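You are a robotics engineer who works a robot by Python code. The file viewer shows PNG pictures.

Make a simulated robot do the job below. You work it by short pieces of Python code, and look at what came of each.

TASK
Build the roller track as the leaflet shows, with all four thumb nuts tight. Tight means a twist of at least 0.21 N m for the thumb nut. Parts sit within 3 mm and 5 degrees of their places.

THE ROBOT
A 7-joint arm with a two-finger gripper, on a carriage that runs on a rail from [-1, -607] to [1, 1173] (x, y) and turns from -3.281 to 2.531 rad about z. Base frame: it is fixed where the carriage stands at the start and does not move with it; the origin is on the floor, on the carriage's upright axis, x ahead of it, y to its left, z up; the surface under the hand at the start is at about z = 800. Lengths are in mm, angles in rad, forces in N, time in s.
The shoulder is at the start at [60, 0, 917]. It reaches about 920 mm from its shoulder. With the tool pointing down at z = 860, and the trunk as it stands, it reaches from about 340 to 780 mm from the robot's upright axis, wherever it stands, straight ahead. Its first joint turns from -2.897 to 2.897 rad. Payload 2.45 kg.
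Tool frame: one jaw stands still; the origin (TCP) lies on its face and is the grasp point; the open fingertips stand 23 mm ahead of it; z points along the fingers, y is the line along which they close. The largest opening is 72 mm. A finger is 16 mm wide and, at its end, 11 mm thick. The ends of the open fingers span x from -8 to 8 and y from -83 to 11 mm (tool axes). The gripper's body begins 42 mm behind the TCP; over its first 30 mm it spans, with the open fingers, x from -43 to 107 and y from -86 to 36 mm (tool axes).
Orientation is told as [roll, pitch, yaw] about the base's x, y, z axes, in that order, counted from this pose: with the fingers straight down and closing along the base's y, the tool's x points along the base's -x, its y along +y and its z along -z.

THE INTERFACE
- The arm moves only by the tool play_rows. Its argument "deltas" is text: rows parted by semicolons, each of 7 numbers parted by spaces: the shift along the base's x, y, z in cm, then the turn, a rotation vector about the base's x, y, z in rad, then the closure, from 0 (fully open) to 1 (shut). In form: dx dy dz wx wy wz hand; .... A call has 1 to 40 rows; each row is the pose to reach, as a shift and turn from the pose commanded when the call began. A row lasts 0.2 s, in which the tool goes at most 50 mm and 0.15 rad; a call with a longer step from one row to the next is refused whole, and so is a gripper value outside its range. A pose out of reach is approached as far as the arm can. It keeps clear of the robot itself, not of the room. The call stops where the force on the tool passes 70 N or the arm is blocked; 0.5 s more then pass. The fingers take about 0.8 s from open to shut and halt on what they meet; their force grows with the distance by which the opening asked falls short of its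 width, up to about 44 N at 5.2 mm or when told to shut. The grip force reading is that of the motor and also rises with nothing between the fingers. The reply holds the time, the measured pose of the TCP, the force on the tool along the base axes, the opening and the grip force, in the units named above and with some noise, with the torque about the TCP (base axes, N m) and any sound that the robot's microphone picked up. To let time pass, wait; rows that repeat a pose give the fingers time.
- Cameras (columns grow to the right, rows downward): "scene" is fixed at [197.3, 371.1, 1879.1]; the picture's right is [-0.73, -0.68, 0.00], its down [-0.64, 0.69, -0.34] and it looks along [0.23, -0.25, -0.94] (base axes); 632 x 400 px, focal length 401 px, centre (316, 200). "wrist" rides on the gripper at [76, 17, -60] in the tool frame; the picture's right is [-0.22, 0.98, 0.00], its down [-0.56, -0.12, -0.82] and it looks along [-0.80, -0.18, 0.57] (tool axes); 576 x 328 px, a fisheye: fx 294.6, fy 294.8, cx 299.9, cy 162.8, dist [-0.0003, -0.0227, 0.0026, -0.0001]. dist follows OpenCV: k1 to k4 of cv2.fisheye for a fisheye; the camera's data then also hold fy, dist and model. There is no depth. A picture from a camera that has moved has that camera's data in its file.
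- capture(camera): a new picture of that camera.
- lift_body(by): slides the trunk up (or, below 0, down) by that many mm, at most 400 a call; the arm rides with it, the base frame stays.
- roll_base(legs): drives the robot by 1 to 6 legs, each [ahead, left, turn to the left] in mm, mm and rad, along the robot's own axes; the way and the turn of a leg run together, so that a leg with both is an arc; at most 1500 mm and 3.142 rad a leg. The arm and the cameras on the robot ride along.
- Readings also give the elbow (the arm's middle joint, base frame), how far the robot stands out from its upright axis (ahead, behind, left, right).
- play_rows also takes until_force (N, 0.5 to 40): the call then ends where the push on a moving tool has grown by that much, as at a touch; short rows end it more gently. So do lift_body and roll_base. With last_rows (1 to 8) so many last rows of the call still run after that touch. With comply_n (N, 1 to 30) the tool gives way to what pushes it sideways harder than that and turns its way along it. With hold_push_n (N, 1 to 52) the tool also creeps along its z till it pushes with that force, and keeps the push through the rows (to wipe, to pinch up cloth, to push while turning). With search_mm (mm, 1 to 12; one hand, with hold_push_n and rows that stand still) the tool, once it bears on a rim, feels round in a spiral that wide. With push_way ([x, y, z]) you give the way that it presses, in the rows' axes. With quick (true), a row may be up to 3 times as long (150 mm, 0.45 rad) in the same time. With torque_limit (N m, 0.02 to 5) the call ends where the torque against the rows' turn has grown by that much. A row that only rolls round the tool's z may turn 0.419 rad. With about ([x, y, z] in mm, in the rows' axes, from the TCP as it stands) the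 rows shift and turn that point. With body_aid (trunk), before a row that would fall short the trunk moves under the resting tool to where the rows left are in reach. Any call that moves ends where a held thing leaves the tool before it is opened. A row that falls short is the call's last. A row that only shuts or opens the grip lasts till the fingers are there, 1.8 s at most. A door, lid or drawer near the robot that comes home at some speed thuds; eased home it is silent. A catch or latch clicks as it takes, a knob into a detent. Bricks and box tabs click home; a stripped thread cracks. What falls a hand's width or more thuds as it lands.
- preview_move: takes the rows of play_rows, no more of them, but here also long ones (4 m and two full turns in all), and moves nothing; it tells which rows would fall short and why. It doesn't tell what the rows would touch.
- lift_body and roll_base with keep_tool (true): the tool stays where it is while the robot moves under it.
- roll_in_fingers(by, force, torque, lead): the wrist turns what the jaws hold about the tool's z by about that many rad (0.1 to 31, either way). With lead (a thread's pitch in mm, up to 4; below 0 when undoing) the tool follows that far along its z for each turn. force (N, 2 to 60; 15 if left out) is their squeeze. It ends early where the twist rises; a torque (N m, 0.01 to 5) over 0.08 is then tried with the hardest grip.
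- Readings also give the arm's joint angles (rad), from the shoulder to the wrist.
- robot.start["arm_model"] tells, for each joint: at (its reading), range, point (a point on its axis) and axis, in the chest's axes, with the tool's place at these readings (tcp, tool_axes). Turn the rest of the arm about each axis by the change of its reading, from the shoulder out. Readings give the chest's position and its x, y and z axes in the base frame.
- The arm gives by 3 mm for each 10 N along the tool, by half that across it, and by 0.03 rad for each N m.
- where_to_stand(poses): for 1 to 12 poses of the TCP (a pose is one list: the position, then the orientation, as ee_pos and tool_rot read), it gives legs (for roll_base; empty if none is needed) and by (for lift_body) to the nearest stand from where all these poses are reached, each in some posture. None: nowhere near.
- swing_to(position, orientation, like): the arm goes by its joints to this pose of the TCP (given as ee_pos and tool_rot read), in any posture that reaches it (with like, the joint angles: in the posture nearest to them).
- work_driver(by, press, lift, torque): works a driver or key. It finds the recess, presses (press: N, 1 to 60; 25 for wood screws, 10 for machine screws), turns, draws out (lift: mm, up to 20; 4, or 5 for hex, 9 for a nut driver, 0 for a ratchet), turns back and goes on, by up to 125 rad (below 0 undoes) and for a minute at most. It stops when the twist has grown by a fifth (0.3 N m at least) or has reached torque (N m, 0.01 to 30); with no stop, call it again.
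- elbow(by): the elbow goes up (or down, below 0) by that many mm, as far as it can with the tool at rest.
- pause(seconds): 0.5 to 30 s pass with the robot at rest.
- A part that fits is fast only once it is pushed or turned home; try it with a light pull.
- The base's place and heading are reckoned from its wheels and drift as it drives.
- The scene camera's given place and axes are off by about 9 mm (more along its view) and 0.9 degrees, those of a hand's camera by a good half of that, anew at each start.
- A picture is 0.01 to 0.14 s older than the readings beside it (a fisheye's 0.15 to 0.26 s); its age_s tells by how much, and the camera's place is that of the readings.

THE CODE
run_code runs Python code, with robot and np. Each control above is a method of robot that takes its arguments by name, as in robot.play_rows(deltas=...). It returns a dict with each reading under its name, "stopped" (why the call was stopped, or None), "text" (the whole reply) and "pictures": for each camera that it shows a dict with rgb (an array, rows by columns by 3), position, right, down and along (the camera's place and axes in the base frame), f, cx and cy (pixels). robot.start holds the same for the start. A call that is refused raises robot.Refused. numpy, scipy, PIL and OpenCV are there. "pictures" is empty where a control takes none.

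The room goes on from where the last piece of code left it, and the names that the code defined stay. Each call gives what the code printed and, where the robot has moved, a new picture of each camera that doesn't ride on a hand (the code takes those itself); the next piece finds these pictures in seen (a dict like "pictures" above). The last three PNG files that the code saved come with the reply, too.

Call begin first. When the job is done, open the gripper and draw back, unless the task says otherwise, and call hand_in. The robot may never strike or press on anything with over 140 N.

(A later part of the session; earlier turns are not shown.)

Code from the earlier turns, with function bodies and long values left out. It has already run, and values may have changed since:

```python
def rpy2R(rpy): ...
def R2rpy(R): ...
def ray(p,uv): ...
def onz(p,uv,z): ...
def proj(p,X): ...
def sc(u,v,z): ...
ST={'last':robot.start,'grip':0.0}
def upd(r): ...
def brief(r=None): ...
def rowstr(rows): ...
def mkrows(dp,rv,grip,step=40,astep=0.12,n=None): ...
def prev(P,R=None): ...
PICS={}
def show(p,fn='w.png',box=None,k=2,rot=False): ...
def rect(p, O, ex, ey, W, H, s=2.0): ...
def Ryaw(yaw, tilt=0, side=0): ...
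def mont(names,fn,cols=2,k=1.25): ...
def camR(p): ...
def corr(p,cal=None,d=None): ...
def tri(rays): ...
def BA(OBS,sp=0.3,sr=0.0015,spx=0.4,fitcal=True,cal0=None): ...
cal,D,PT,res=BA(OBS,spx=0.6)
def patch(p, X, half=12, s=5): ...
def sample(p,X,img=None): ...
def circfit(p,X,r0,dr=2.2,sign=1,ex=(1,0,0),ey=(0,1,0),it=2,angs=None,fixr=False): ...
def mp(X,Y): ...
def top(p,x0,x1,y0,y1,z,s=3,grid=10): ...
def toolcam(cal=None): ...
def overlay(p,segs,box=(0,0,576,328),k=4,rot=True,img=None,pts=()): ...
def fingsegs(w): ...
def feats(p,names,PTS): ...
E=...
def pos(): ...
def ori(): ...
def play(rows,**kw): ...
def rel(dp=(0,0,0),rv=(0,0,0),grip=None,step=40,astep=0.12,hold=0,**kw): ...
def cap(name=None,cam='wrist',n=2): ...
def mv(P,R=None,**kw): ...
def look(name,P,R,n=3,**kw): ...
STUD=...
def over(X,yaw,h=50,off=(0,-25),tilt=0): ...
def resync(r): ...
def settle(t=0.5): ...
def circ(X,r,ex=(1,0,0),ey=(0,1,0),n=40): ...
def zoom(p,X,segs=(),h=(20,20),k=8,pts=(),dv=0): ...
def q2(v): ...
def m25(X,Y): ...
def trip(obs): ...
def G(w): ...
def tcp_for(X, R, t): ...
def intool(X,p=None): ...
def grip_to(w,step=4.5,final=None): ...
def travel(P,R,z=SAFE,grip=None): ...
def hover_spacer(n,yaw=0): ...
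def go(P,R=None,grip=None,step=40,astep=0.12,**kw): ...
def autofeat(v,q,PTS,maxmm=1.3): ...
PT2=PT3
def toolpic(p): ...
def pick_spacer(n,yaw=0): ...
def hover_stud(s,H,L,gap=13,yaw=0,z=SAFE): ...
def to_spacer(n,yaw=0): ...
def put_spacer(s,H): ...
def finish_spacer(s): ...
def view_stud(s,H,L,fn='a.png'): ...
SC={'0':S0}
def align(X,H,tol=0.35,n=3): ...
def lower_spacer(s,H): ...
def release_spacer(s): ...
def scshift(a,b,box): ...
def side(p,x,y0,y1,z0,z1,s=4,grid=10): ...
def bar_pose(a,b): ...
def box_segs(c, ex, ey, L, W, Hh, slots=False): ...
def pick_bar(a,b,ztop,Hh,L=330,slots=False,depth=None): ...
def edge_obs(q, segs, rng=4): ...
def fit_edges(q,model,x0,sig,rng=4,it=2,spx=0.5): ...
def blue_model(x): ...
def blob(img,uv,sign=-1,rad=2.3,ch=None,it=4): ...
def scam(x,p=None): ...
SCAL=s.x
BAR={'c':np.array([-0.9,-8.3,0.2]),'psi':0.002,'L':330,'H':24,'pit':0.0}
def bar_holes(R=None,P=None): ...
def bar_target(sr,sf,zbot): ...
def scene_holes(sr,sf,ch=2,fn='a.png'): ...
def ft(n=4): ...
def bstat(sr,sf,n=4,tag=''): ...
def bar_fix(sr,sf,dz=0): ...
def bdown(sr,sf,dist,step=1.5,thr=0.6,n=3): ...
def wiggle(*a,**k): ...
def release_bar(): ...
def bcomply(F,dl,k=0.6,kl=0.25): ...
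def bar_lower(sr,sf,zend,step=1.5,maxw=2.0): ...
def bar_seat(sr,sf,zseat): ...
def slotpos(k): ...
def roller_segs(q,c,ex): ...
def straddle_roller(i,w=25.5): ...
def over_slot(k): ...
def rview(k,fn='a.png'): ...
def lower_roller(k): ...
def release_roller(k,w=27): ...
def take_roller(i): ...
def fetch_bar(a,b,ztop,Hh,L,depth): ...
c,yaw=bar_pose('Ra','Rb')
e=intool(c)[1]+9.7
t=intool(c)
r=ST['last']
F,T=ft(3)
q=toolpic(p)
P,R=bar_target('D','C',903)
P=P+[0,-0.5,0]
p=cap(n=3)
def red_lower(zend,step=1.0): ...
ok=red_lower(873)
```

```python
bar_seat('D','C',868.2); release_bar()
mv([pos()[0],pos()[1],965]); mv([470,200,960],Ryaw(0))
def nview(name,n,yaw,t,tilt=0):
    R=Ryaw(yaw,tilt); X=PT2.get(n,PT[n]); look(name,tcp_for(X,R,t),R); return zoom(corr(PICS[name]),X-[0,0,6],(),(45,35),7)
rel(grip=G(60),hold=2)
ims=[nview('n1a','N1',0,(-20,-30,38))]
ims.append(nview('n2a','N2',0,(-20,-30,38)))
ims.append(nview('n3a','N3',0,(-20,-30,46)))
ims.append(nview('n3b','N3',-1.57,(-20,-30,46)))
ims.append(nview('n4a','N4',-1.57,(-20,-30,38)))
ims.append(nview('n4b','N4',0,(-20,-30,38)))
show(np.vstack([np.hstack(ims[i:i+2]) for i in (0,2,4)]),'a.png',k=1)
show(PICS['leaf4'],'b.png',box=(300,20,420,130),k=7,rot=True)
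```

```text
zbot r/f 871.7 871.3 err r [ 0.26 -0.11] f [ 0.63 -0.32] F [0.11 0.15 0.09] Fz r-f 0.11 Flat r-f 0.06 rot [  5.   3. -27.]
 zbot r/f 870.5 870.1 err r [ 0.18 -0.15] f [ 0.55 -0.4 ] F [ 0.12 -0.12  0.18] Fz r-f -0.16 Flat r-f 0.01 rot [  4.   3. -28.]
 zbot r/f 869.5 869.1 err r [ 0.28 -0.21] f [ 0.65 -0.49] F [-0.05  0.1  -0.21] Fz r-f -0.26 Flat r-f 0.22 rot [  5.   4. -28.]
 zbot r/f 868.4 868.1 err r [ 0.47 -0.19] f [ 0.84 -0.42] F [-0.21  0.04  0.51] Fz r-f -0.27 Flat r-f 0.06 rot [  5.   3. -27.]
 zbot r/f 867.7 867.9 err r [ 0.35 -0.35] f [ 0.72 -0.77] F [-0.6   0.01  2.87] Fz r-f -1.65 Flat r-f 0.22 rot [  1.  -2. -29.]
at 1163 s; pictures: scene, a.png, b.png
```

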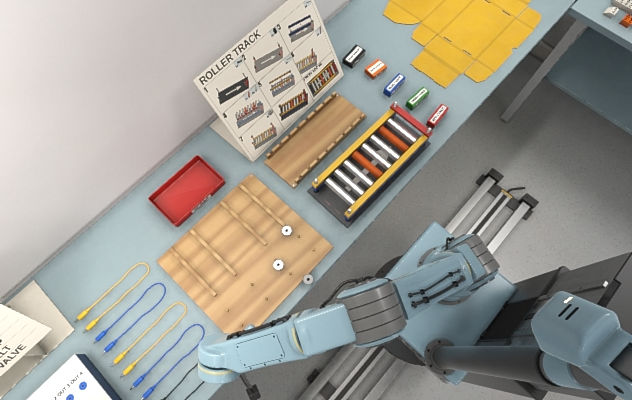

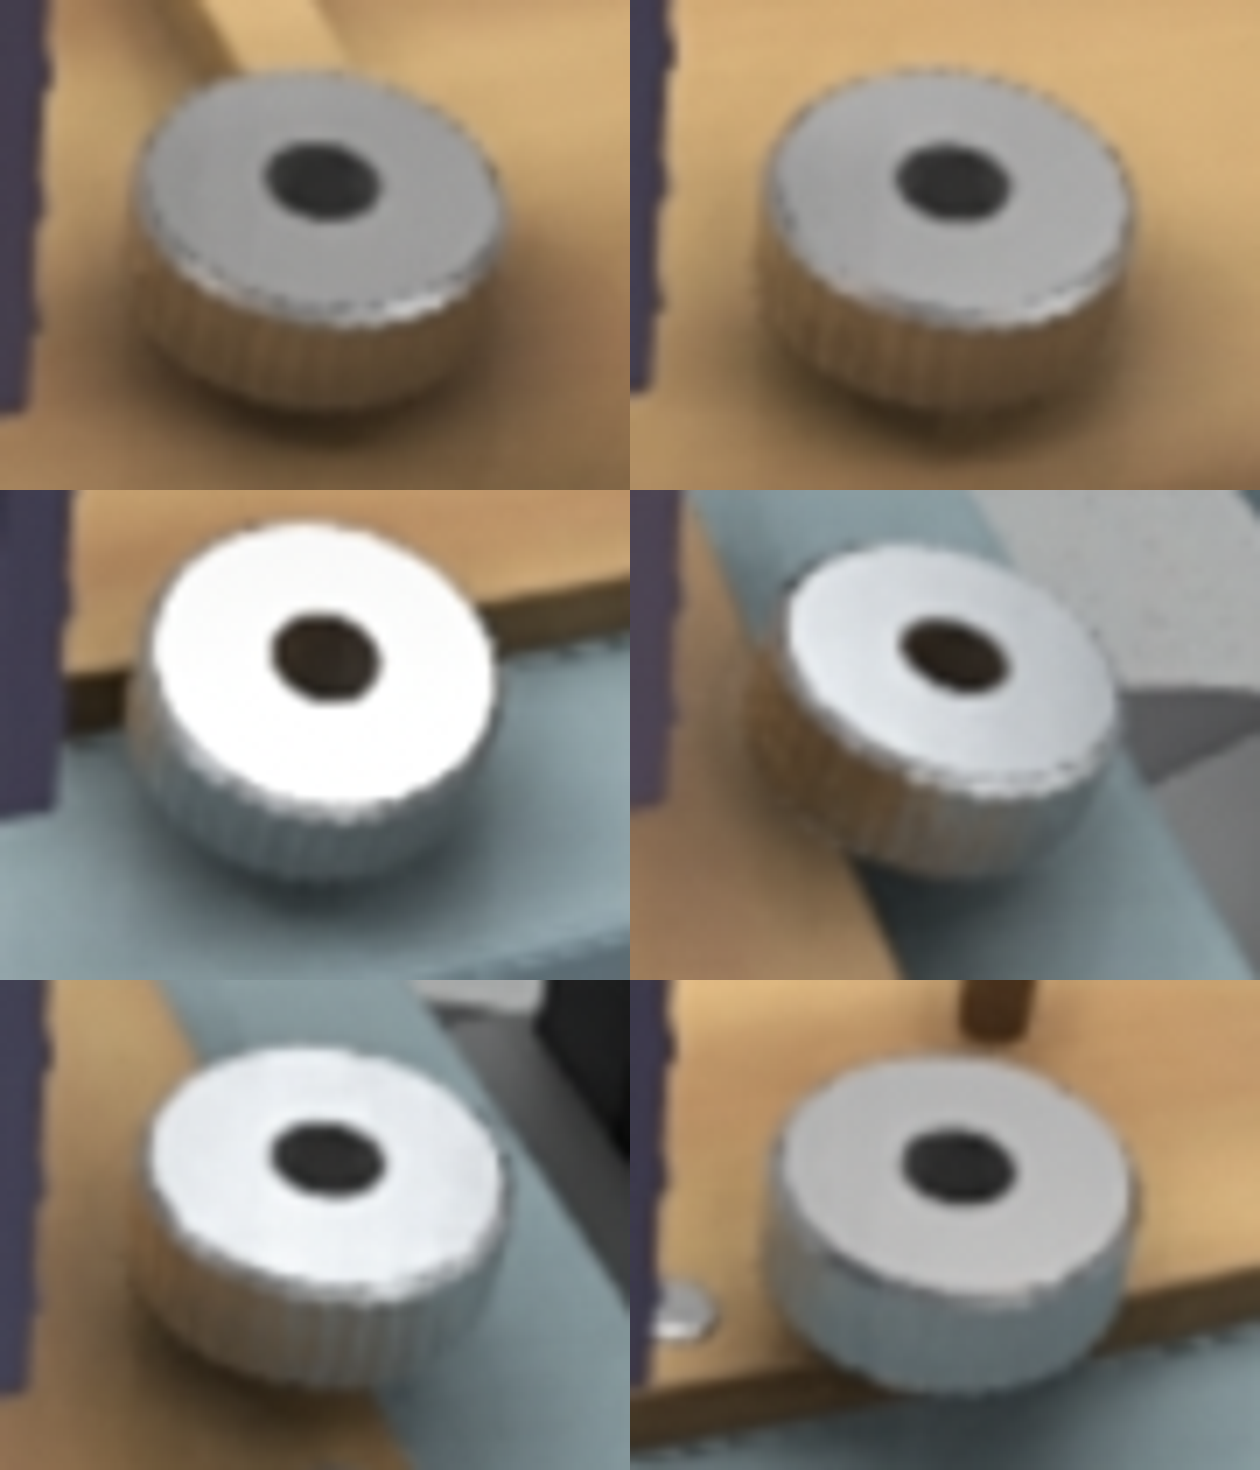

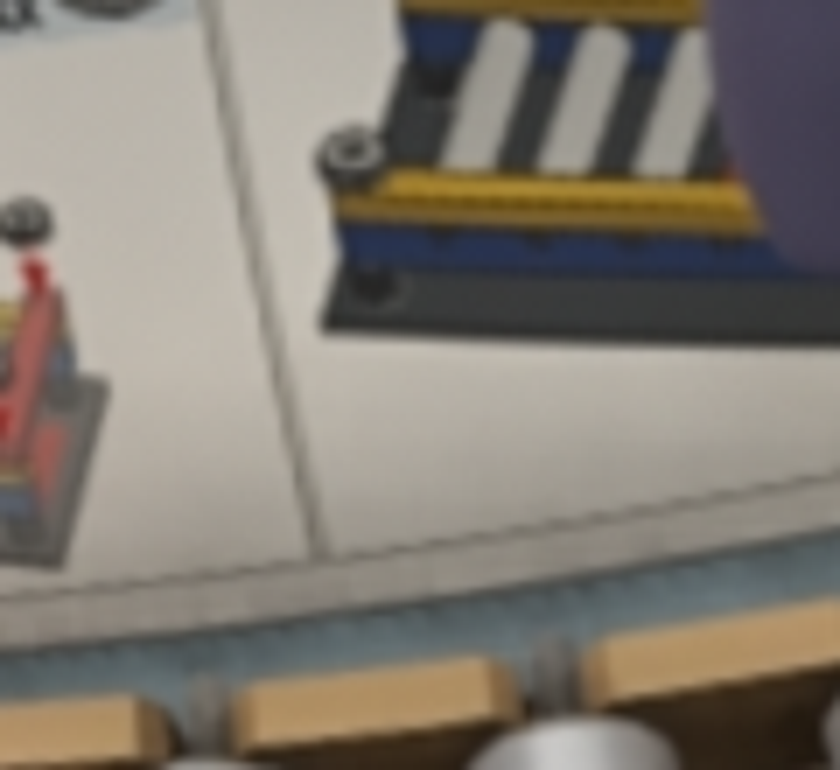

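```python
def nut_segs(Hh,w=28): return [circ(Hh,4.0),circ(Hh,13),circ(Hh+[0,0,1],w/2),circ(Hh+[0,0,11],w/2)]
def pick_nut(n,yaw=0,depth=10,R=None,X=None,w=37):
    R=Ryaw(yaw) if R is None else R; X=PT2[n] if X is None else X
    travel(tcp_for(X,R,(0,-15.5,36)),R,z=930,grip=G(w)); settle(); align(X,np.array([0,-15.5,0]),0.4,2)
    p=cap('h'+n,n=3); q=toolpic(p); t=intool(X); Xc,r_,e=circfit(q,t,4.0,it=3); print(n,'seen',Xc-t,r_,e)
    assert np.linalg.norm(Xc-t)<2.5
    r=rel(E['R']@np.array([(Xc[0]-t[0])*0.5,(Xc[1]-t[1])*0.5,t[2]-(23-depth)]),step=5,until_force=3)
    if r['stopped']: brief(); raise RuntimeError('touch')
    settle(); t=intool(X); print('nut in tool',t)
    grip_to(23,3.5); grip_to(0,23); r=ST['last']; print('w',r['gripper_width'],r['grip_force'],r['mean force'])
    rel(E['R']@np.array([0,0,-25]),step=8); settle(); brief()
    p=cap('g'+n,n=3); q=toolpic(p)
    Xc,r_,e=circfit(q,[t[0],-p['w']/2,t[2]],4.0,it=3); print('in tool',Xc,r_,e)
    show(zoom(q,Xc,nut_segs(Xc),(65,50),7,dv=-5),'b.png',k=1)
    return Xc,t
H,t=pick_nut('N1')
```

```text
aligned [  0.44 -15.07  36.99] [  0.  -15.5   0. ]
N1 seen [-0.17  0.07  0.  ] 4.25448725900133 0.05023875743915694
nut in tool [  0.41 -15.12  12.9 ]
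w 26.0 42.8 [-0.08, -0.26, -0.42]
t 1174.8 pos [464.9, 240.5, 859.9] rot [0.002, -0.001, 0.006] F [0.1, -0.3, -0.6] T [0.01, -0.01, 0.02] w 26.0 gf 43.2 stop None
   > mean force: [-0.19, -0.03, -0.71]
in tool [ -0.99 -13.74  12.9 ] 4.277551362505036 0.08211258458640792
at 1175 s; pictures: scene, b.png
```

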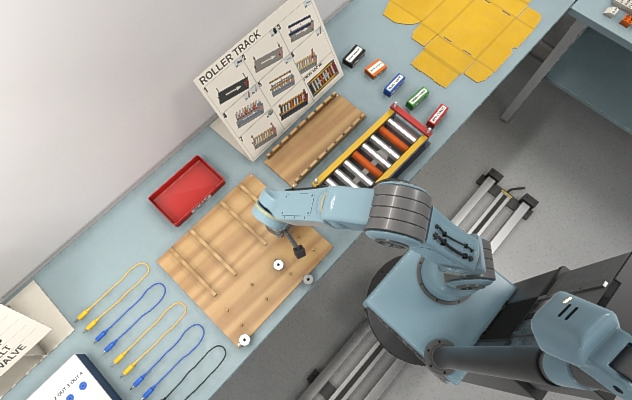

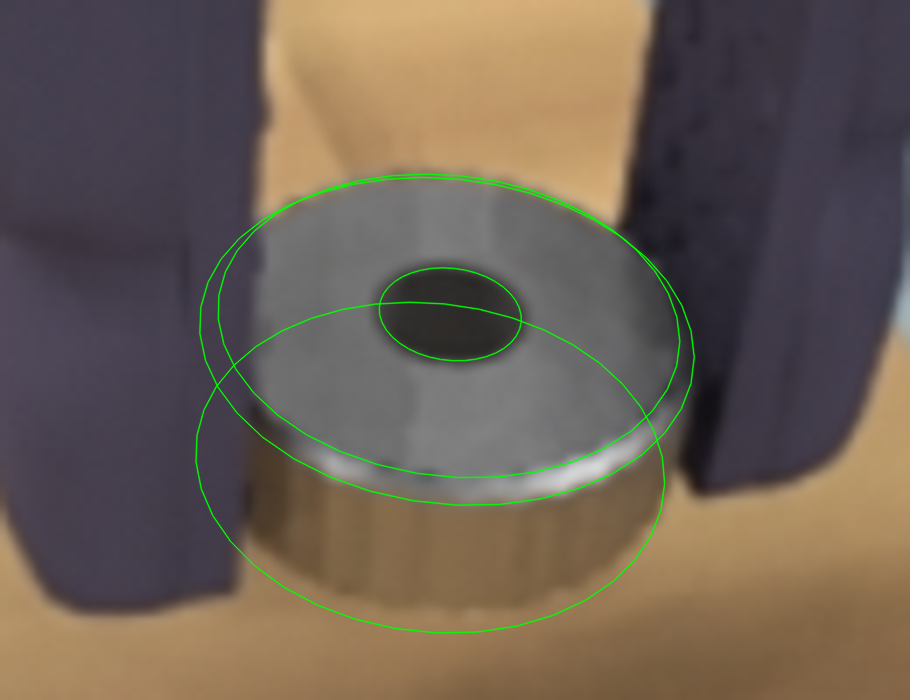

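```python
H=np.array([0.1,-13.2,11.9]); NL=15.3
def view_nut(s,H,fn='a.png'):
    X=STUD[s]; p=cap('n'+s,n=3); q=toolpic(p); zt=intool(X)[2]
    print('stud in tool',intool(X),'H',H)
    c=np.array([H[0],H[1],zt]); d=c-q['position']; t=np.cross(d,[0,0,1]); t/=np.linalg.norm(t)
    segs=[circ(H,4.2),circ(H,13),(circ(c,3),(255,0,0)),(circ(c+[0,0,18.5],4.5),(255,0,0))]+[([c+t*s*4,c+t*s*4+[0,0,18]],(255,0,0)) for s in (-1,1)]
    show(zoom(q,H+[0,0,22],segs,(55,65),7,dv=0),fn,k=1)
def over_stud(s,H,yaw,gap=20):
    R=Ryaw(yaw); X=STUD[s]
    travel(tcp_for(X,R,H+[0,0,NL+gap]),R,z=955); settle(); align(X,H); view_nut(s,H)
over_stud('A',H,0.9,gap=17); print(ST['last']['joint angles'])
```

```text
aligned [  0.08 -13.45  43.67] [  0.1 -13.2  11.9]
stud in tool [  0.08 -13.45  43.67] H [  0.1 -13.2  11.9]
[-0.372, 0.304, -0.202, 1.983, -0.188, 1.009, -1.044]
at 1181 s; pictures: scene, a.png
```

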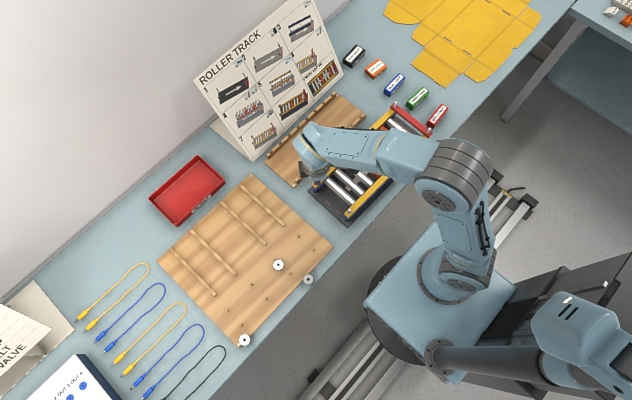

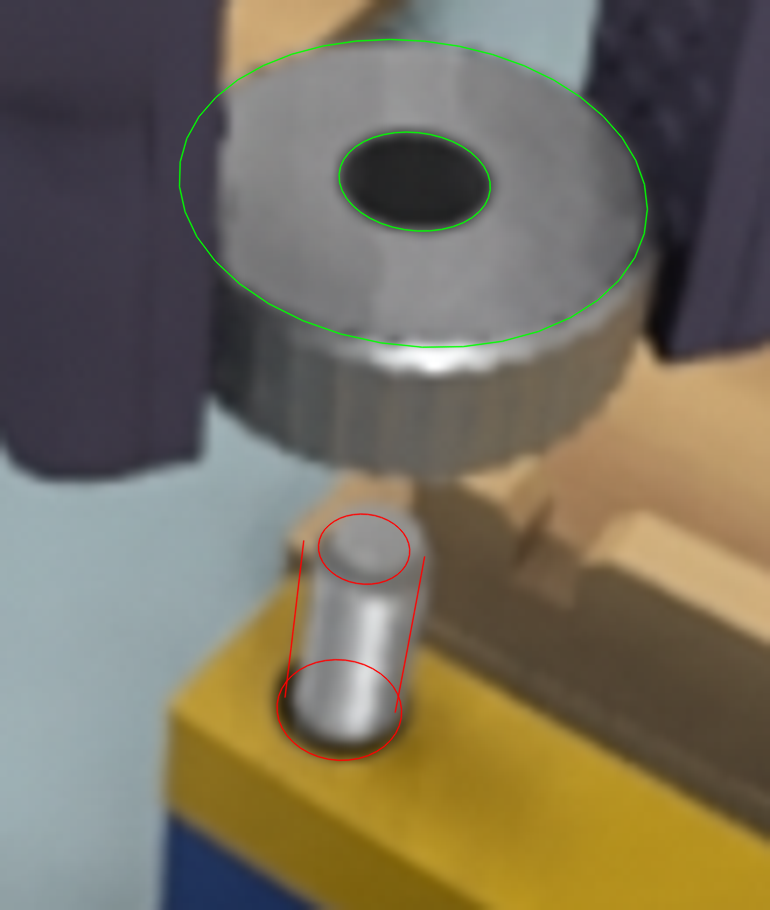

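```python
def mark_tip(s,H,X,Y):
    q=toolcam(); u0=np.round(proj(q,H+[0,0,22])).astype(int)
    uv=np.array([u0[0]+55-(X+0.5)/7-0.5,u0[1]+65-(Y+0.5)/7-0.5]); return onz(q,uv,intool(STUD[s])[2])
print(mark_tip('A',H,364,549)); tA=mark_tip('A',H,374,543); print(tA)
TIP={'A':pos()+E['R']@tA}; print(TIP['A']-STUD['A'])
def nut_down(s,H,maxin=6):
    X=TIP[s]; e=intool(X)-H; gap=e[2]-NL; e[2]=0
    rel(E['R']@e+[0,0,-(gap-2.5)],step=8); settle(); align(X,H,0.3,2); F0,T0=ft(4); NUT['F0'],NUT['T0']=F0,T0
    d=np.zeros(3)
    for i in range(12):
        rel(d+[0,0,-0.9]); F,T=ft(3); F=F-F0; T=T-T0; e=intool(X)-H
        print('in %.1f'%(NL-e[2]),e[:2],'F',F,'T',T)
        d=np.clip(F*0.3,-0.5,0.5)*(np.abs(F)>0.6)*[1,1,0]
        if F[2]>2.5 or NL-e[2]>maxin: break
NUT={}
nut_down('A',H); view_nut('A',H)
```

```text
[  0.17 -13.2   43.67]
[ -0.14 -14.    43.67]
[ 0.57 -0.17 -0.  ]
aligned [  0.14 -12.89  29.59] [  0.1 -13.2  11.9]
in -1.5 [0.33 0.03] F [ 0.02 -0.1   0.06] T [-0.   -0.01  0.01]
in -0.5 [ 0.36 -0.18] F [ 0.15 -0.23  0.16] T [-0.    0.03 -0.01]
in 0.1 [ 0.42 -0.27] F [ 0.05  0.19 -0.06] T [-0.   -0.01  0.  ]
in 1.0 [ 0.3  -0.14] F [ 0.1  -0.25  0.11] T [0. 0. 0.]
in 1.9 [0.31 0.07] F [0.02 0.02 0.2 ] T [-0.    0.    0.02]
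in 2.9 [ 0.71 -0.27] F [ 0.01 -0.06  0.25] T [ 0.   -0.03  0.01]
in 3.7 [ 0.72 -0.2 ] F [0.19 0.   0.16] T [-0.01 -0.04 -0.01]
in 4.6 [ 0.72 -0.3 ] F [ 0.18 -0.36  0.13] T [ 0.   -0.02  0.01]
in 5.7 [0.77 0.03] F [-0.11 -0.19  0.19] T [-0.   -0.01  0.01]
in 6.6 [0.98 0.22] F [-0.15 -0.19  0.28] T [-0.01 -0.01  0.02]
stud in tool [  1.3  -12.43  20.63] H [  0.1 -13.2  11.9]
at 1206 s; pictures: scene, a.png
```

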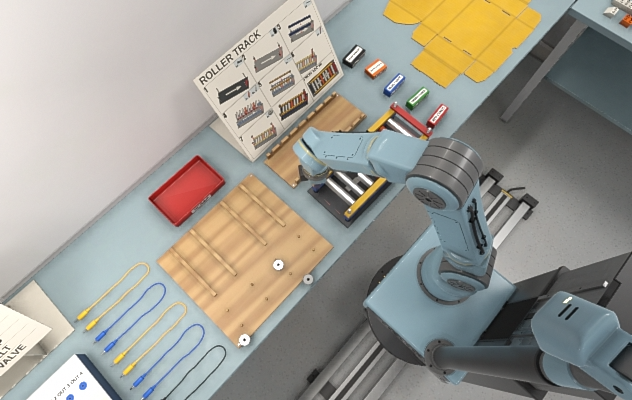

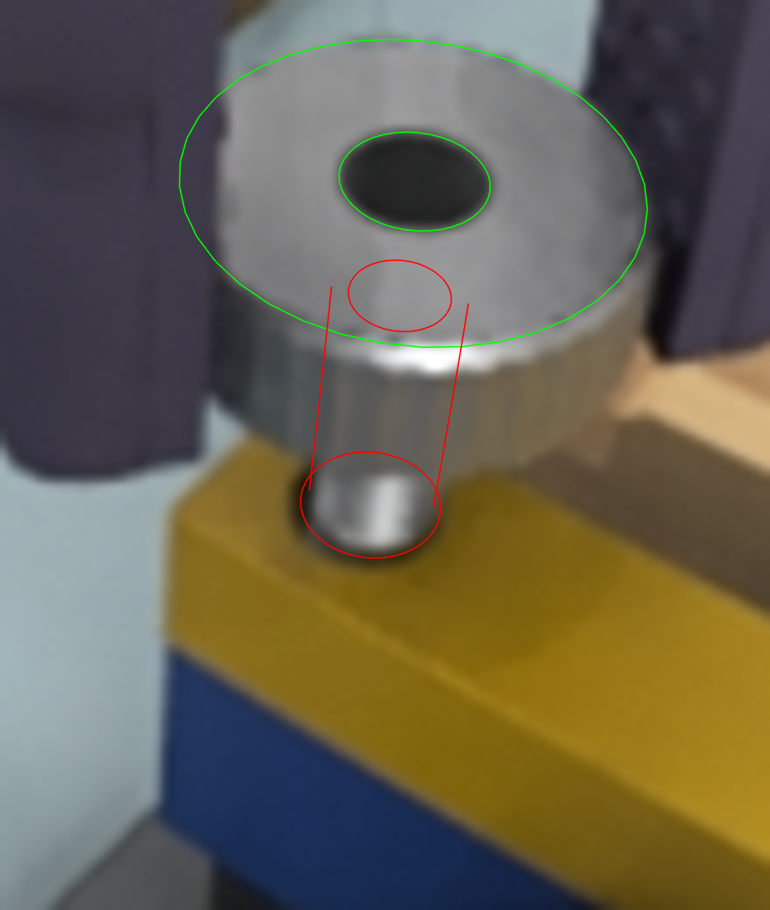

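```python
def nut_more(s,H,maxin=13,d=np.zeros(3)):
    X=TIP[s]
    for i in range(14):
        rel(d+[0,0,-0.9]); F,T=ft(3); F=F-NUT['F0']; T=T-NUT['T0']; e=intool(X)-H
        print('in %.1f'%(NL-e[2]),e[:2],'F',F,'T',T)
        d=np.clip(F*0.3,-0.5,0.5)*(np.abs(F)>0.6)*[1,1,0]
        if F[2]>2.5 or NL-e[2]>maxin: break
nut_more('A',H,13,E['R']@np.array([0.5,0.3,0])); view_nut('A',H)
```

```text
in 7.3 [ 0.3  -0.25] F [ 0.15 -0.11  0.22] T [0.01 0.01 0.  ]
in 7.8 [ 0.03 -0.22] F [ 0.18 -0.11  0.14] T [ 0.01 -0.01 -0.01]
in 8.9 [ 0.04 -0.32] F [0.17 0.07 0.26] T [-0.   -0.03  0.01]
in 10.0 [ 0.04 -0.52] F [ 0.02 -0.2   0.04] T [ 0.   -0.01  0.01]
in 10.7 [-0.25 -0.19] F [ 0.17 -0.07  0.11] T [0.   0.02 0.  ]
in 11.9 [-0.29 -0.05] F [ 0.07 -0.42  0.27] T [ 0.   -0.01  0.01]
in 12.7 [-0.32  0.02] F [0.53 0.01 0.08] T [-0.01 -0.01  0.01]
in 13.2 [-0.11 -0.1 ] F [1.03 0.04 0.91] T [ 0.01 -0.02  0.01]
stud in tool [  0.21 -12.75  13.99] H [  0.1 -13.2  11.9]
at 1221 s; pictures: scene, a.png
```

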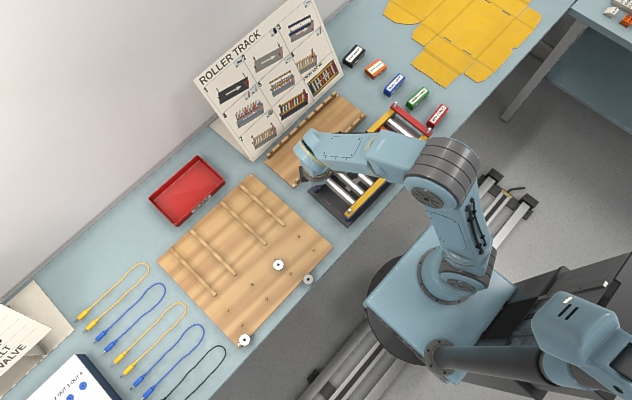

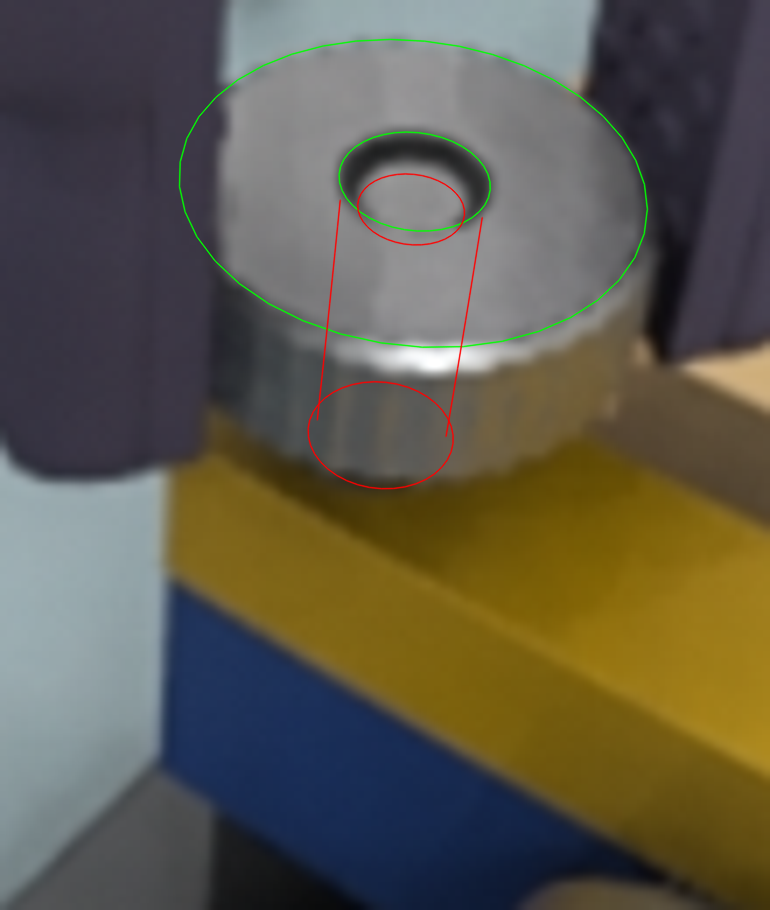

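```python
rel((0.3,0,-0.6)); F,T=ft(3); print(F-NUT['F0'],T-NUT['T0'],intool(TIP['A']),pos(),R2rpy(E['R']),ST['last']['joint angles'])
def roll(by,**kw):
    r=robot.roll_in_fingers(by=by,**kw); resync(r); brief(r); print(r['joint angles']); ST['grip']=G(r['gripper_width']); settle(); return r
r=roll(6.3,force=15,lead=1.25); print(intool(TIP['A']),pos())
p=cap(n=3); show(p,'a.png',box=(170,40,350,200),k=6,rot=True)
```

```text
[0.14 0.11 3.4 ] [ 0.   -0.    0.01] [  0.23 -13.26  13.82] [478.31  85.86 900.94] [ 0.  -0.   0.9] [-0.36, 0.349, -0.19, 2.023, -0.145, 0.908, -1.028]
t 1252.0 pos [471.2, 80.4, 901.3] rot [0.018, 0.007, 1.166] F [-0.6, 0.3, 1.1] T [0.03, -0.02, 0.02] w 26.8 gf 43.6 stop the arm has no room for the strokes
   > fingers rolled: 5.463
   > strokes: 5
   > stopped: the arm has no room for the strokes
[-1.023, 1.51, -2.011, 2.039, 0.284, 2.524, 3.03]
[ -5.   -16.78  12.63] [471.43  79.49 900.06]
at 1253 s; pictures: scene, a.png
```

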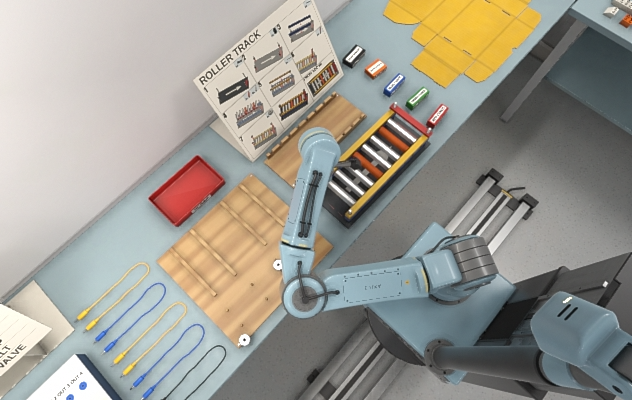

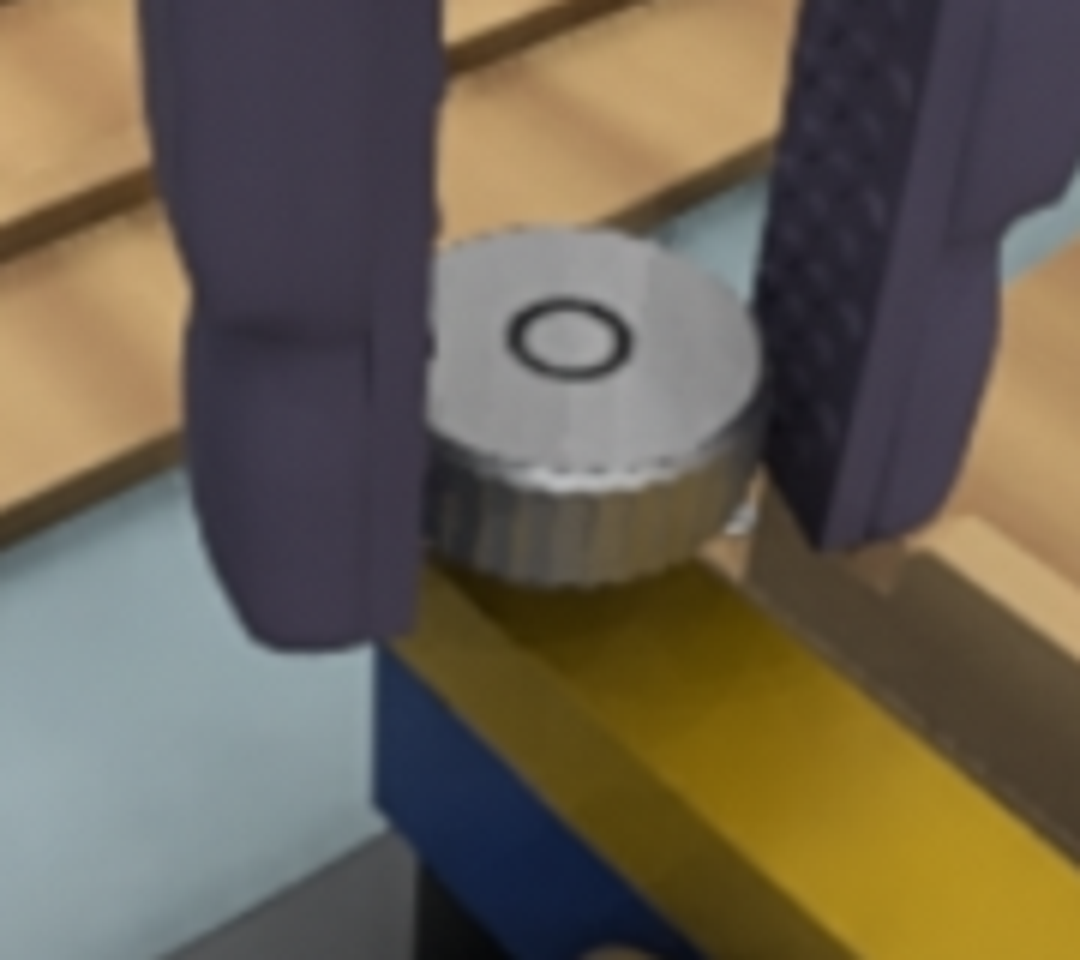

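```python
print(r['text'])
SC['5']=cap(cam='scene',n=4)
print('arrow/rail region vs 4',scshift('4','5',(380,105,400,125)))
q=scam(SCAL,SC['5'])
show(overlay(q,[circ(STUD[k],6) for k in 'ABCD'],(290,90,450,240),6,rot=False),'a.png',k=1)
pq=toolpic(p); print(circfit(pq,[-3,-14,12.3],4.1,dr=1.0,it=3))
for n,(u,v) in dict(B=(877,480),C=(1058,52),D=(1196,158)).items():
    for k in '35':
        uv,a,e=blob(SC[k]['rgb'],proj(q,STUD[n]),sign=1,ch=2); print(n,k,onz(q,uv,STUD[n][2])-STUD[n],round(a),round(e))
```

```text
time_s: 1252.0
ee_pos: [471.2, 80.4, 901.3]
tool_rot: [0.018, 0.007, 1.166]
force: [-0.6, 0.3, 1.1]
torque: [0.03, -0.02, 0.02]
gripper_width: 26.8
grip_force: 43.6
joint angles: [-1.023, 1.51, -2.011, 2.039, 0.284, 2.524, 3.03]
elbow: [298.1, 324.5, 958.2]
trunk travel left (down, up): [-401.0, 189.0]
robot x, y, heading: [1.3, 1.0, -0.001]
stands out: [553.0, 228.0, 1384.0, 817.0]
chest position: [-0.2, 0.6, 917.1]
chest axes: [[1.0, 0.0, 0.0], [0.0, 1.0, 0.0], [0.0, 0.0, 1.0]]
fingers rolled: 5.463
strokes: 5
stopped: the arm has no room for the strokes
arrow/rail region vs 4 (array([ 3.75, -5.73]), 0.622)
(array([ -3.22, -13.43,  12.3 ]), np.float64(3.7391524762678308), np.float64(0.7206187314860808))
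B 3 [ 0.08 -0.58  0.  ] 181 13
B 5 [-2.7   0.18  0.  ] 178 15
C 3 [-0.01 -0.22  0.  ] 89 7
C 5 [-0.76  1.16  0.  ] 106 10
D 3 [-0.63  0.21  0.  ] 148 21
D 5 [-1.06  0.48  0.  ] 170 23
at 1253 s; pictures: a.png
```

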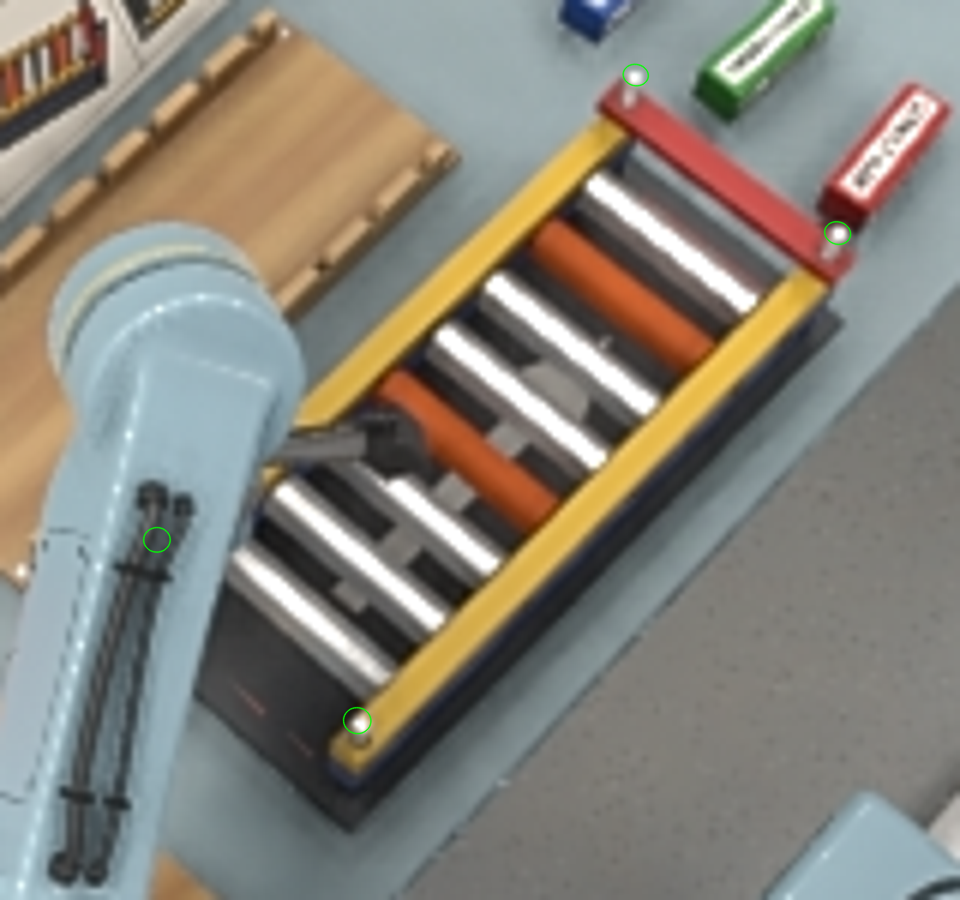

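```python
ST['grip']=1.0
grip_to(36,40); rel(E['R']@np.array([0,3.5,0])); r=rel((0,0,30),step=6,until_force=5); brief()
assert not r['stopped']
rel((0,0,50)); 
for i in range(2):
    rel(rv=(0,0,1.5)); print(ST['last']['tool_rot'],ST['last']['joint angles'],ST['last']['elbow'])
r=robot.elbow(by=250); resync(r); print(r['tool_rot'],r['joint angles'],r['elbow']); settle()
mv([488,95,980],Ryaw(0)); settle(); print(ST['last']['joint angles'],ST['last']['elbow'])
```

```text
t 1255.5 pos [469.3, 81.3, 930.3] rot [0.017, 0.008, 1.164] F [-0.2, -0.5, -0.1] T [0.0, 0.01, 0.0] w 35.5 gf 0.1 stop None
   > joints allow a turn about the tool's z of: [0.175, -6.283]
[0.013, 0.006, 2.668] [-1.154, 1.087, -1.869, 1.93, 0.335, 2.014, 2.072] [238.9, 310.4, 1118.1]
[0.016, 0.006, -2.119] [-1.23, 0.712, -1.567, 1.943, 0.314, 1.513, 1.087] [187.7, 236.6, 1226.9]
[0.018, 0.009, -2.121] [-0.92, 0.291, -0.876, 1.943, -0.063, 1.18, 1.726] [168.8, 95.3, 1296.8]
[-0.532, 0.276, -0.379, 1.864, -0.211, 1.201, -0.225] [193.5, 61.5, 1299.7]
at 1269 s; pictures: scene
```

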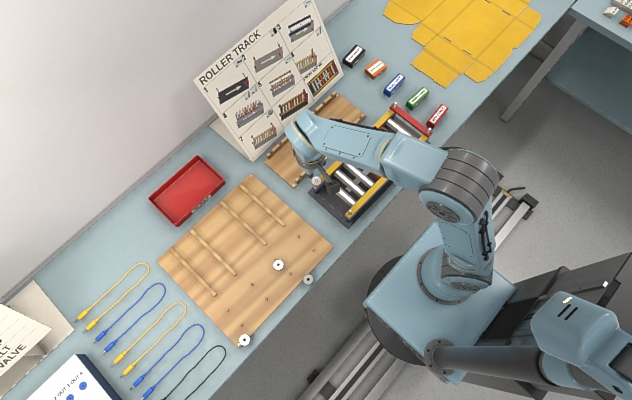

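```python
def ringfit(q,X):
    # nut top: centre by the outer edge of the bore
    return circfit(q,X,4.2,dr=0.9,sign=1,it=3)
def locate_nut(s,X,yaws=(0.9,-0.4,-1.7),fn='a.png'):
    obs=[]; ims=[]
    for i,yaw in enumerate(yaws):
        R=Ryaw(yaw); look('L%d'%i,tcp_for(X,R,(0,-17,32)),R); q=corr(PICS['L%d'%i])
        # coarse search for the dark ring
        g=q['rgb'].astype(np.float32).sum(2); best=None
        a=np.linspace(0,2*np.pi,24,endpoint=False); ring=np.stack([np.cos(a),np.sin(a),0*a],1)
        off=np.array([(dx,dy,0) for dx in np.arange(-5,5.1,.5) for dy in np.arange(-5,5.1,.5)])
        sc_=sample(q,X+off[:,None]+ring*6.0,g).min(1)-sample(q,X+off[:,None]+ring*3.7,g).mean(1)
        Xc,r_,e=ringfit(q,X+off[sc_.argmax()]); print(i,Xc,round(r_,2),round(e,2))
        obs.append((q['position'],ray(q,proj(q,Xc)))); ims.append(zoom(q,Xc,[circ(Xc,4.2),circ(Xc,13)],(45,40),5,dv=-5))
    Xn=tri(obs); print('tri',Xn,[round(float(np.linalg.norm(np.cross(Xn-o,d))),2) for o,d in obs])
    show(np.hstack(ims),fn,k=1); return Xn
mv([486,95,940])
NA=locate_nut('A',np.array([485.3,79.2,887.3]),(-1.7,-0.4,0.9))
```

```text
0 [485.85  78.99 887.3 ] 4.23 0.04
1 [486.1  78.4 887.3] 4.29 0.04
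2 [486.71  79.69 887.3 ] 4.28 0.05
tri [485.92  79.21 887.95] [0.3, 0.4, 0.24]
at 1280 s; pictures: scene, a.png
```

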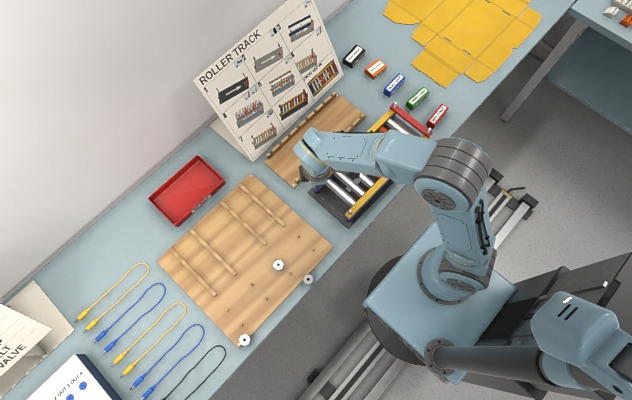

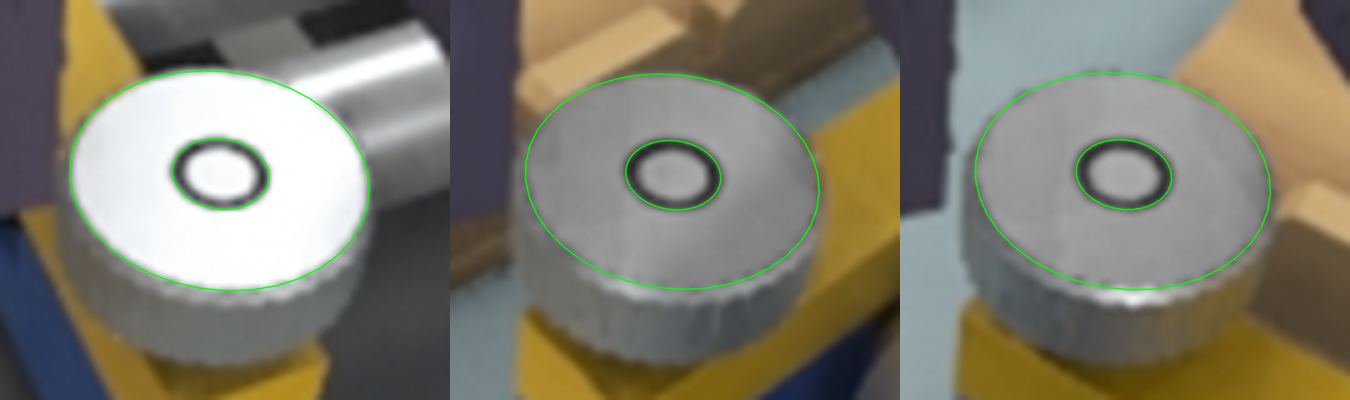

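```python
AX={'A':NA.copy()}; PITCH=1.25
def turn(ang,dz=0,dxy=(0,0,0),per=0.12,yoff=None,**kw):
    # ang>0 tightens (clockwise from above), about the line midway between the jaws
    ab=E['R']@np.array([NUT.get('x',0),NUT['y'] if yoff is None else yoff,0])
    n=int(np.ceil(abs(ang)/per)); d=np.array(dxy,float)+[0,0,dz]
    rows=[list(d/10*i/n)+[0,0,-ang*i/n,ST['grip']] for i in range(1,n+1)]
    return play(rows,about=[float(x) for x in ab],**kw)
def nstat(s,n=3,tag=''):
    F,T=ft(n); F=F-NUT['F0']; T=T-NUT['T0']; ab=E['R']@np.array([0,NUT['y'],0])/1000
    tz=(T-np.cross(ab,F))[2]; r=ST['last']
    print(tag,'yaw %.2f'%R2rpy(E['R'])[2],'nut in tool',intool(AX[s]),'F',F,'twist %.3f'%tz,'w',r['gripper_width'],'gf',r['grip_force'])
    return F,tz
NUT['y']=-13.5
R=Ryaw(1.2); X=AX['A']
mv(tcp_for(X,R,(0,-15.2,30)),R); settle(); align(X,np.array([0,-15.2,0]))
r=rel((0,0,14-intool(X)[2]),step=5,until_force=3); assert not r['stopped']; settle()
NUT['F0'],NUT['T0']=ft(6); print(NUT['F0'],NUT['T0'])
e=intool(X)-[0,-13.7,0]; e[2]=0; rel(E['R']@e); nstat('A')
grip_to(25.5,5); nstat('A')
for i in range(3):
    r=turn(1.0,-PITCH/6.283,torque_limit=0.15); print(r['stopped']); nstat('A')
    if r['stopped']: break
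print(ST['last']['joint angles'])
```

```text
aligned [ -0.26 -15.19  29.99] [  0.  -15.2   0. ]
[-0.03  0.02 -0.03] [0.   0.01 0.01]
 yaw 1.19 nut in tool [  0.02 -14.2   14.  ] F [ 0.07 -0.01 -0.1 ] twist -0.012 w 35.5 gf 0.2
 yaw 1.19 nut in tool [  0.02 -14.2   14.  ] F [ 1.11 -0.36  0.14] twist 0.004 w 27.3 gf 15.0
None
 yaw 0.20 nut in tool [  0.19 -13.53  13.6 ] F [ 1.14 -1.88 -0.02] twist 0.028 w 27.3 gf 15.3
None
 yaw -0.80 nut in tool [  0.1  -13.68  13.33] F [ 2.71 -3.56  0.29] twist 0.005 w 27.3 gf 15.7
None
 yaw -1.80 nut in tool [ -0.26 -13.13  13.11] F [ 4.58 -4.25 -0.07] twist 0.013 w 27.3 gf 14.9
[-0.82, 0.511, -0.86, 1.958, 0.208, 1.047, 1.229]
at 1303 s; pictures: scene
```

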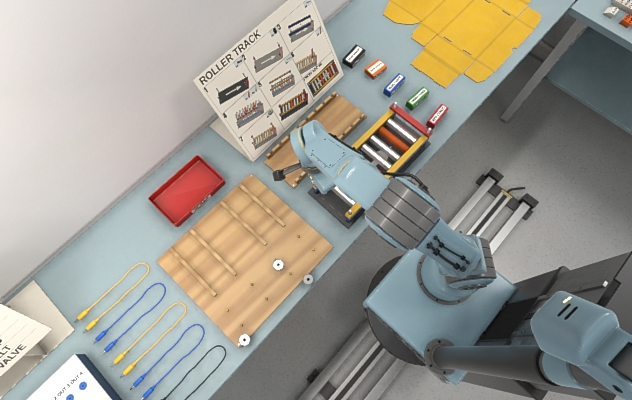

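```python
NUT['y']=-13.8
def cxy(F,k=0.13): return np.clip(F*k,-0.8,0.8)*(np.abs(F)>1.0)*[1,1,0]
def regrip(s,yaw0=1.2,w=25.5):
    F,_=nstat(s,1,'end')
    grip_to(35,40); rel(cxy(F)+E['R']@np.array([0,2.8,0])); settle()
    back=yaw0-R2rpy(E['Rc'])[2]
    turn(-back,yoff=NUT['y']-2.8,per=0.14); settle()
    e=intool(AX[s])-[0,NUT['y']-0.2,0]; e[2]=0; rel(E['R']@e); settle()
    grip_to(w,4.5); F,tz=nstat(s,2,'shut')
    if np.hypot(F[0],F[1])>2.5: rel(cxy(F)); F,tz=nstat(s,2,'eased')
    return F
def stroke(s,F,n=3,ang=1.0,lim=0.14):
    for i in range(n):
        r=turn(ang,-PITCH/6.283*ang+np.clip(F[2]*0.15,-0.3,0.3)*(abs(F[2])>1),cxy(F),torque_limit=lim)
        if r['stopped']: print(r['stopped'])
        NUT['turned']+=ang
        F,tz=nstat(s,2)
        if r['stopped'] or abs(tz)>0.09: return True
    return False
NUT['turned']=5.46+3
for k in range(3):
    F=regrip('A')
    if stroke('A',F): break
print(NUT['turned'],ST['last']['joint angles'])
p=cap(n=3); show(p,'a.png',box=(170,40,350,200),k=5,rot=True)
```

```text
end yaw -1.80 nut in tool [ -0.26 -13.13  13.11] F [ 4.55 -4.05  0.15] twist 0.015 w 27.3 gf 14.9
shut yaw 1.20 nut in tool [ -0.26 -14.33  13.01] F [ 1.45 -0.79 -0.01] twist -0.007 w 27.2 gf 15.5
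 yaw 0.21 nut in tool [ -0.55 -14.13  12.58] F [ 0.72 -1.75 -0.01] twist -0.035 w 27.2 gf 15.0
 yaw -0.80 nut in tool [ -0.52 -13.07  12.49] F [-1.93  1.59 -0.15] twist -0.016 w 27.2 gf 14.9
 yaw -1.80 nut in tool [  0.14 -13.73  11.58] F [2.24 1.91 0.21] twist 0.033 w 27.2 gf 15.2
end yaw -1.80 nut in tool [  0.14 -13.73  11.58] F [2.02 1.72 0.03] twist -0.006 w 27.2 gf 15.4
shut yaw 1.20 nut in tool [ -0.2  -13.78  12.45] F [-1.99 -1.81  0.21] twist -0.002 w 26.7 gf 12.0
eased yaw 1.20 nut in tool [ -0.37 -13.94  12.61] F [-0.09  0.03  0.07] twist -0.025 w 26.7 gf 11.7
 yaw 0.20 nut in tool [ -0.21 -13.56  12.06] F [ 2.55 -3.01  0.03] twist 0.004 w 26.7 gf 11.3
 yaw -0.80 nut in tool [ -0.37 -13.43  11.82] F [-2.65 -2.84 -0.26] twist -0.003 w 26.7 gf 11.3
 yaw -1.80 nut in tool [ -0.55 -13.15  12.34] F [-1.03  1.59 -0.21] twist -0.027 w 26.7 gf 11.6
end yaw -1.80 nut in tool [ -0.55 -13.15  12.34] F [-0.82  1.78 -0.2 ] twist -0.054 w 26.7 gf 11.1
shut yaw 1.20 nut in tool [ -0.74 -14.45  11.47] F [ 4.54 -0.27 -0.01] twist 0.011 w 27.3 gf 12.0
eased yaw 1.20 nut in tool [ -0.54 -14.11  11.42] F [-0.   -0.49 -0.05] twist 0.016 w 26.7 gf 11.9
 yaw 0.20 nut in tool [ -1.02 -13.8   11.06] F [-2.04  1.06  0.17] twist -0.010 w 26.7 gf 12.3
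 yaw -0.80 nut in tool [ -1.   -13.15  11.53] F [0.34 0.72 0.47] twist -0.006 w 26.7 gf 11.8
 yaw -1.80 nut in tool [ -0.79 -13.2   10.7 ] F [2.79 1.62 0.25] twist 0.026 w 26.7 gf 11.5
17.46 [-0.794, 0.501, -0.822, 1.965, 0.202, 1.025, 1.248]
at 1367 s; pictures: scene, a.png
```

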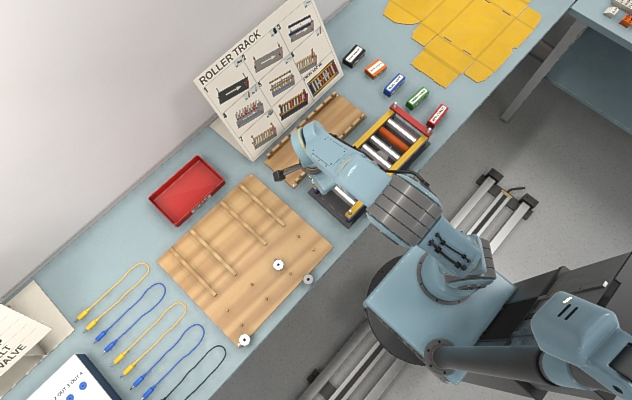

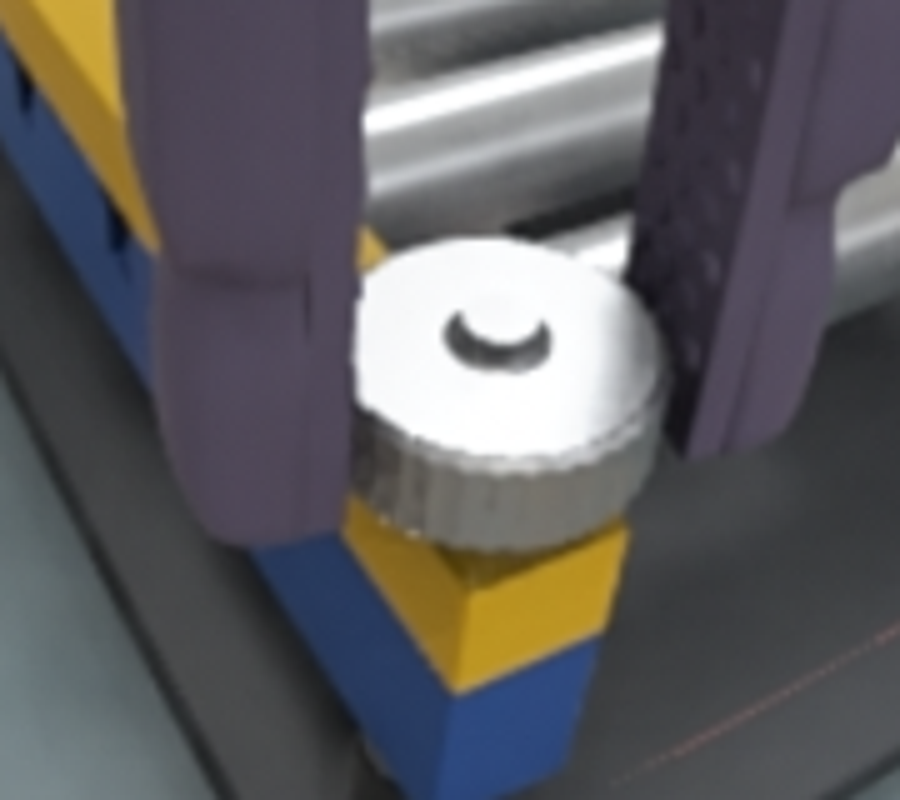

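```python
for k in range(4):
    F=regrip('A')
    if stroke('A',F): break
print(NUT['turned'],ST['last']['joint angles'])
p=cap(n=3); show(p,'a.png',box=(170,40,350,200),k=5,rot=True)
```

```text
end yaw -1.80 nut in tool [ -0.79 -13.2   10.7 ] F [2.77 1.73 0.  ] twist 0.047 w 26.7 gf 11.5
shut yaw 1.20 nut in tool [  0.16 -14.26  11.24] F [ 0.87 -0.31 -0.  ] twist -0.000 w 27.2 gf 16.0
 yaw 0.21 nut in tool [ -0.19 -14.8   11.28] F [ 1.05 -1.19 -0.01] twist -0.026 w 27.2 gf 15.9
 yaw -0.79 nut in tool [  0.27 -14.08  11.53] F [ 0.24 -0.06 -0.14] twist 0.012 w 27.2 gf 16.0
 yaw -1.80 nut in tool [  0.56 -13.11  10.82] F [-0.22 -1.4   2.99] twist 0.021 w 27.2 gf 15.8
end yaw -1.80 nut in tool [  0.56 -13.11  10.82] F [-0.1  -1.38  2.94] twist 0.056 w 27.2 gf 15.6
shut yaw 1.20 nut in tool [ -0.01 -13.98  10.97] F [ 0.37 -0.15  0.11] twist -0.005 w 27.4 gf 11.9
 yaw 0.19 nut in tool [ -0.11 -13.55  10.16] F [-1.37 -1.76 -0.07] twist -0.017 w 27.4 gf 13.1
 yaw -0.80 nut in tool [ -0.01 -13.74  10.27] F [-0.27 -0.23  0.1 ] twist -0.045 w 27.4 gf 12.7
 yaw -1.80 nut in tool [  0.48 -13.32   9.4 ] F [-2.88 -0.68  0.29] twist -0.003 w 27.4 gf 12.8
end yaw -1.80 nut in tool [  0.48 -13.32   9.4 ] F [-3.04 -1.17  0.48] twist -0.020 w 27.4 gf 13.0
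shut yaw 1.20 nut in tool [ -0.13 -14.1    9.62] F [ 2.51 -2.05 -0.06] twist 0.024 w 26.6 gf 12.1
eased yaw 1.20 nut in tool [ -0.08 -13.69   9.82] F [ 0.04 -0.26  0.18] twist -0.007 w 26.4 gf 12.4
 yaw 0.20 nut in tool [  0.26 -13.84   9.18] F [-1.55 -2.96  0.4 ] twist 0.019 w 27.0 gf 12.0
 yaw -0.80 nut in tool [ -0.02 -13.91   9.26] F [-2.74  2.15  0.47] twist 0.073 w 26.8 gf 11.9
stopped in row 4: the torque grew by the amount asked; the commanded pose is now the measured one
 yaw -1.12 nut in tool [  0.15 -12.18   9.53] F [-0.37 -0.79 -0.01] twist -0.033 w 26.6 gf 12.4
26.46 [-0.656, 0.445, -0.604, 1.962, 0.084, 0.977, 0.728]
at 1430 s; pictures: scene, a.png
```

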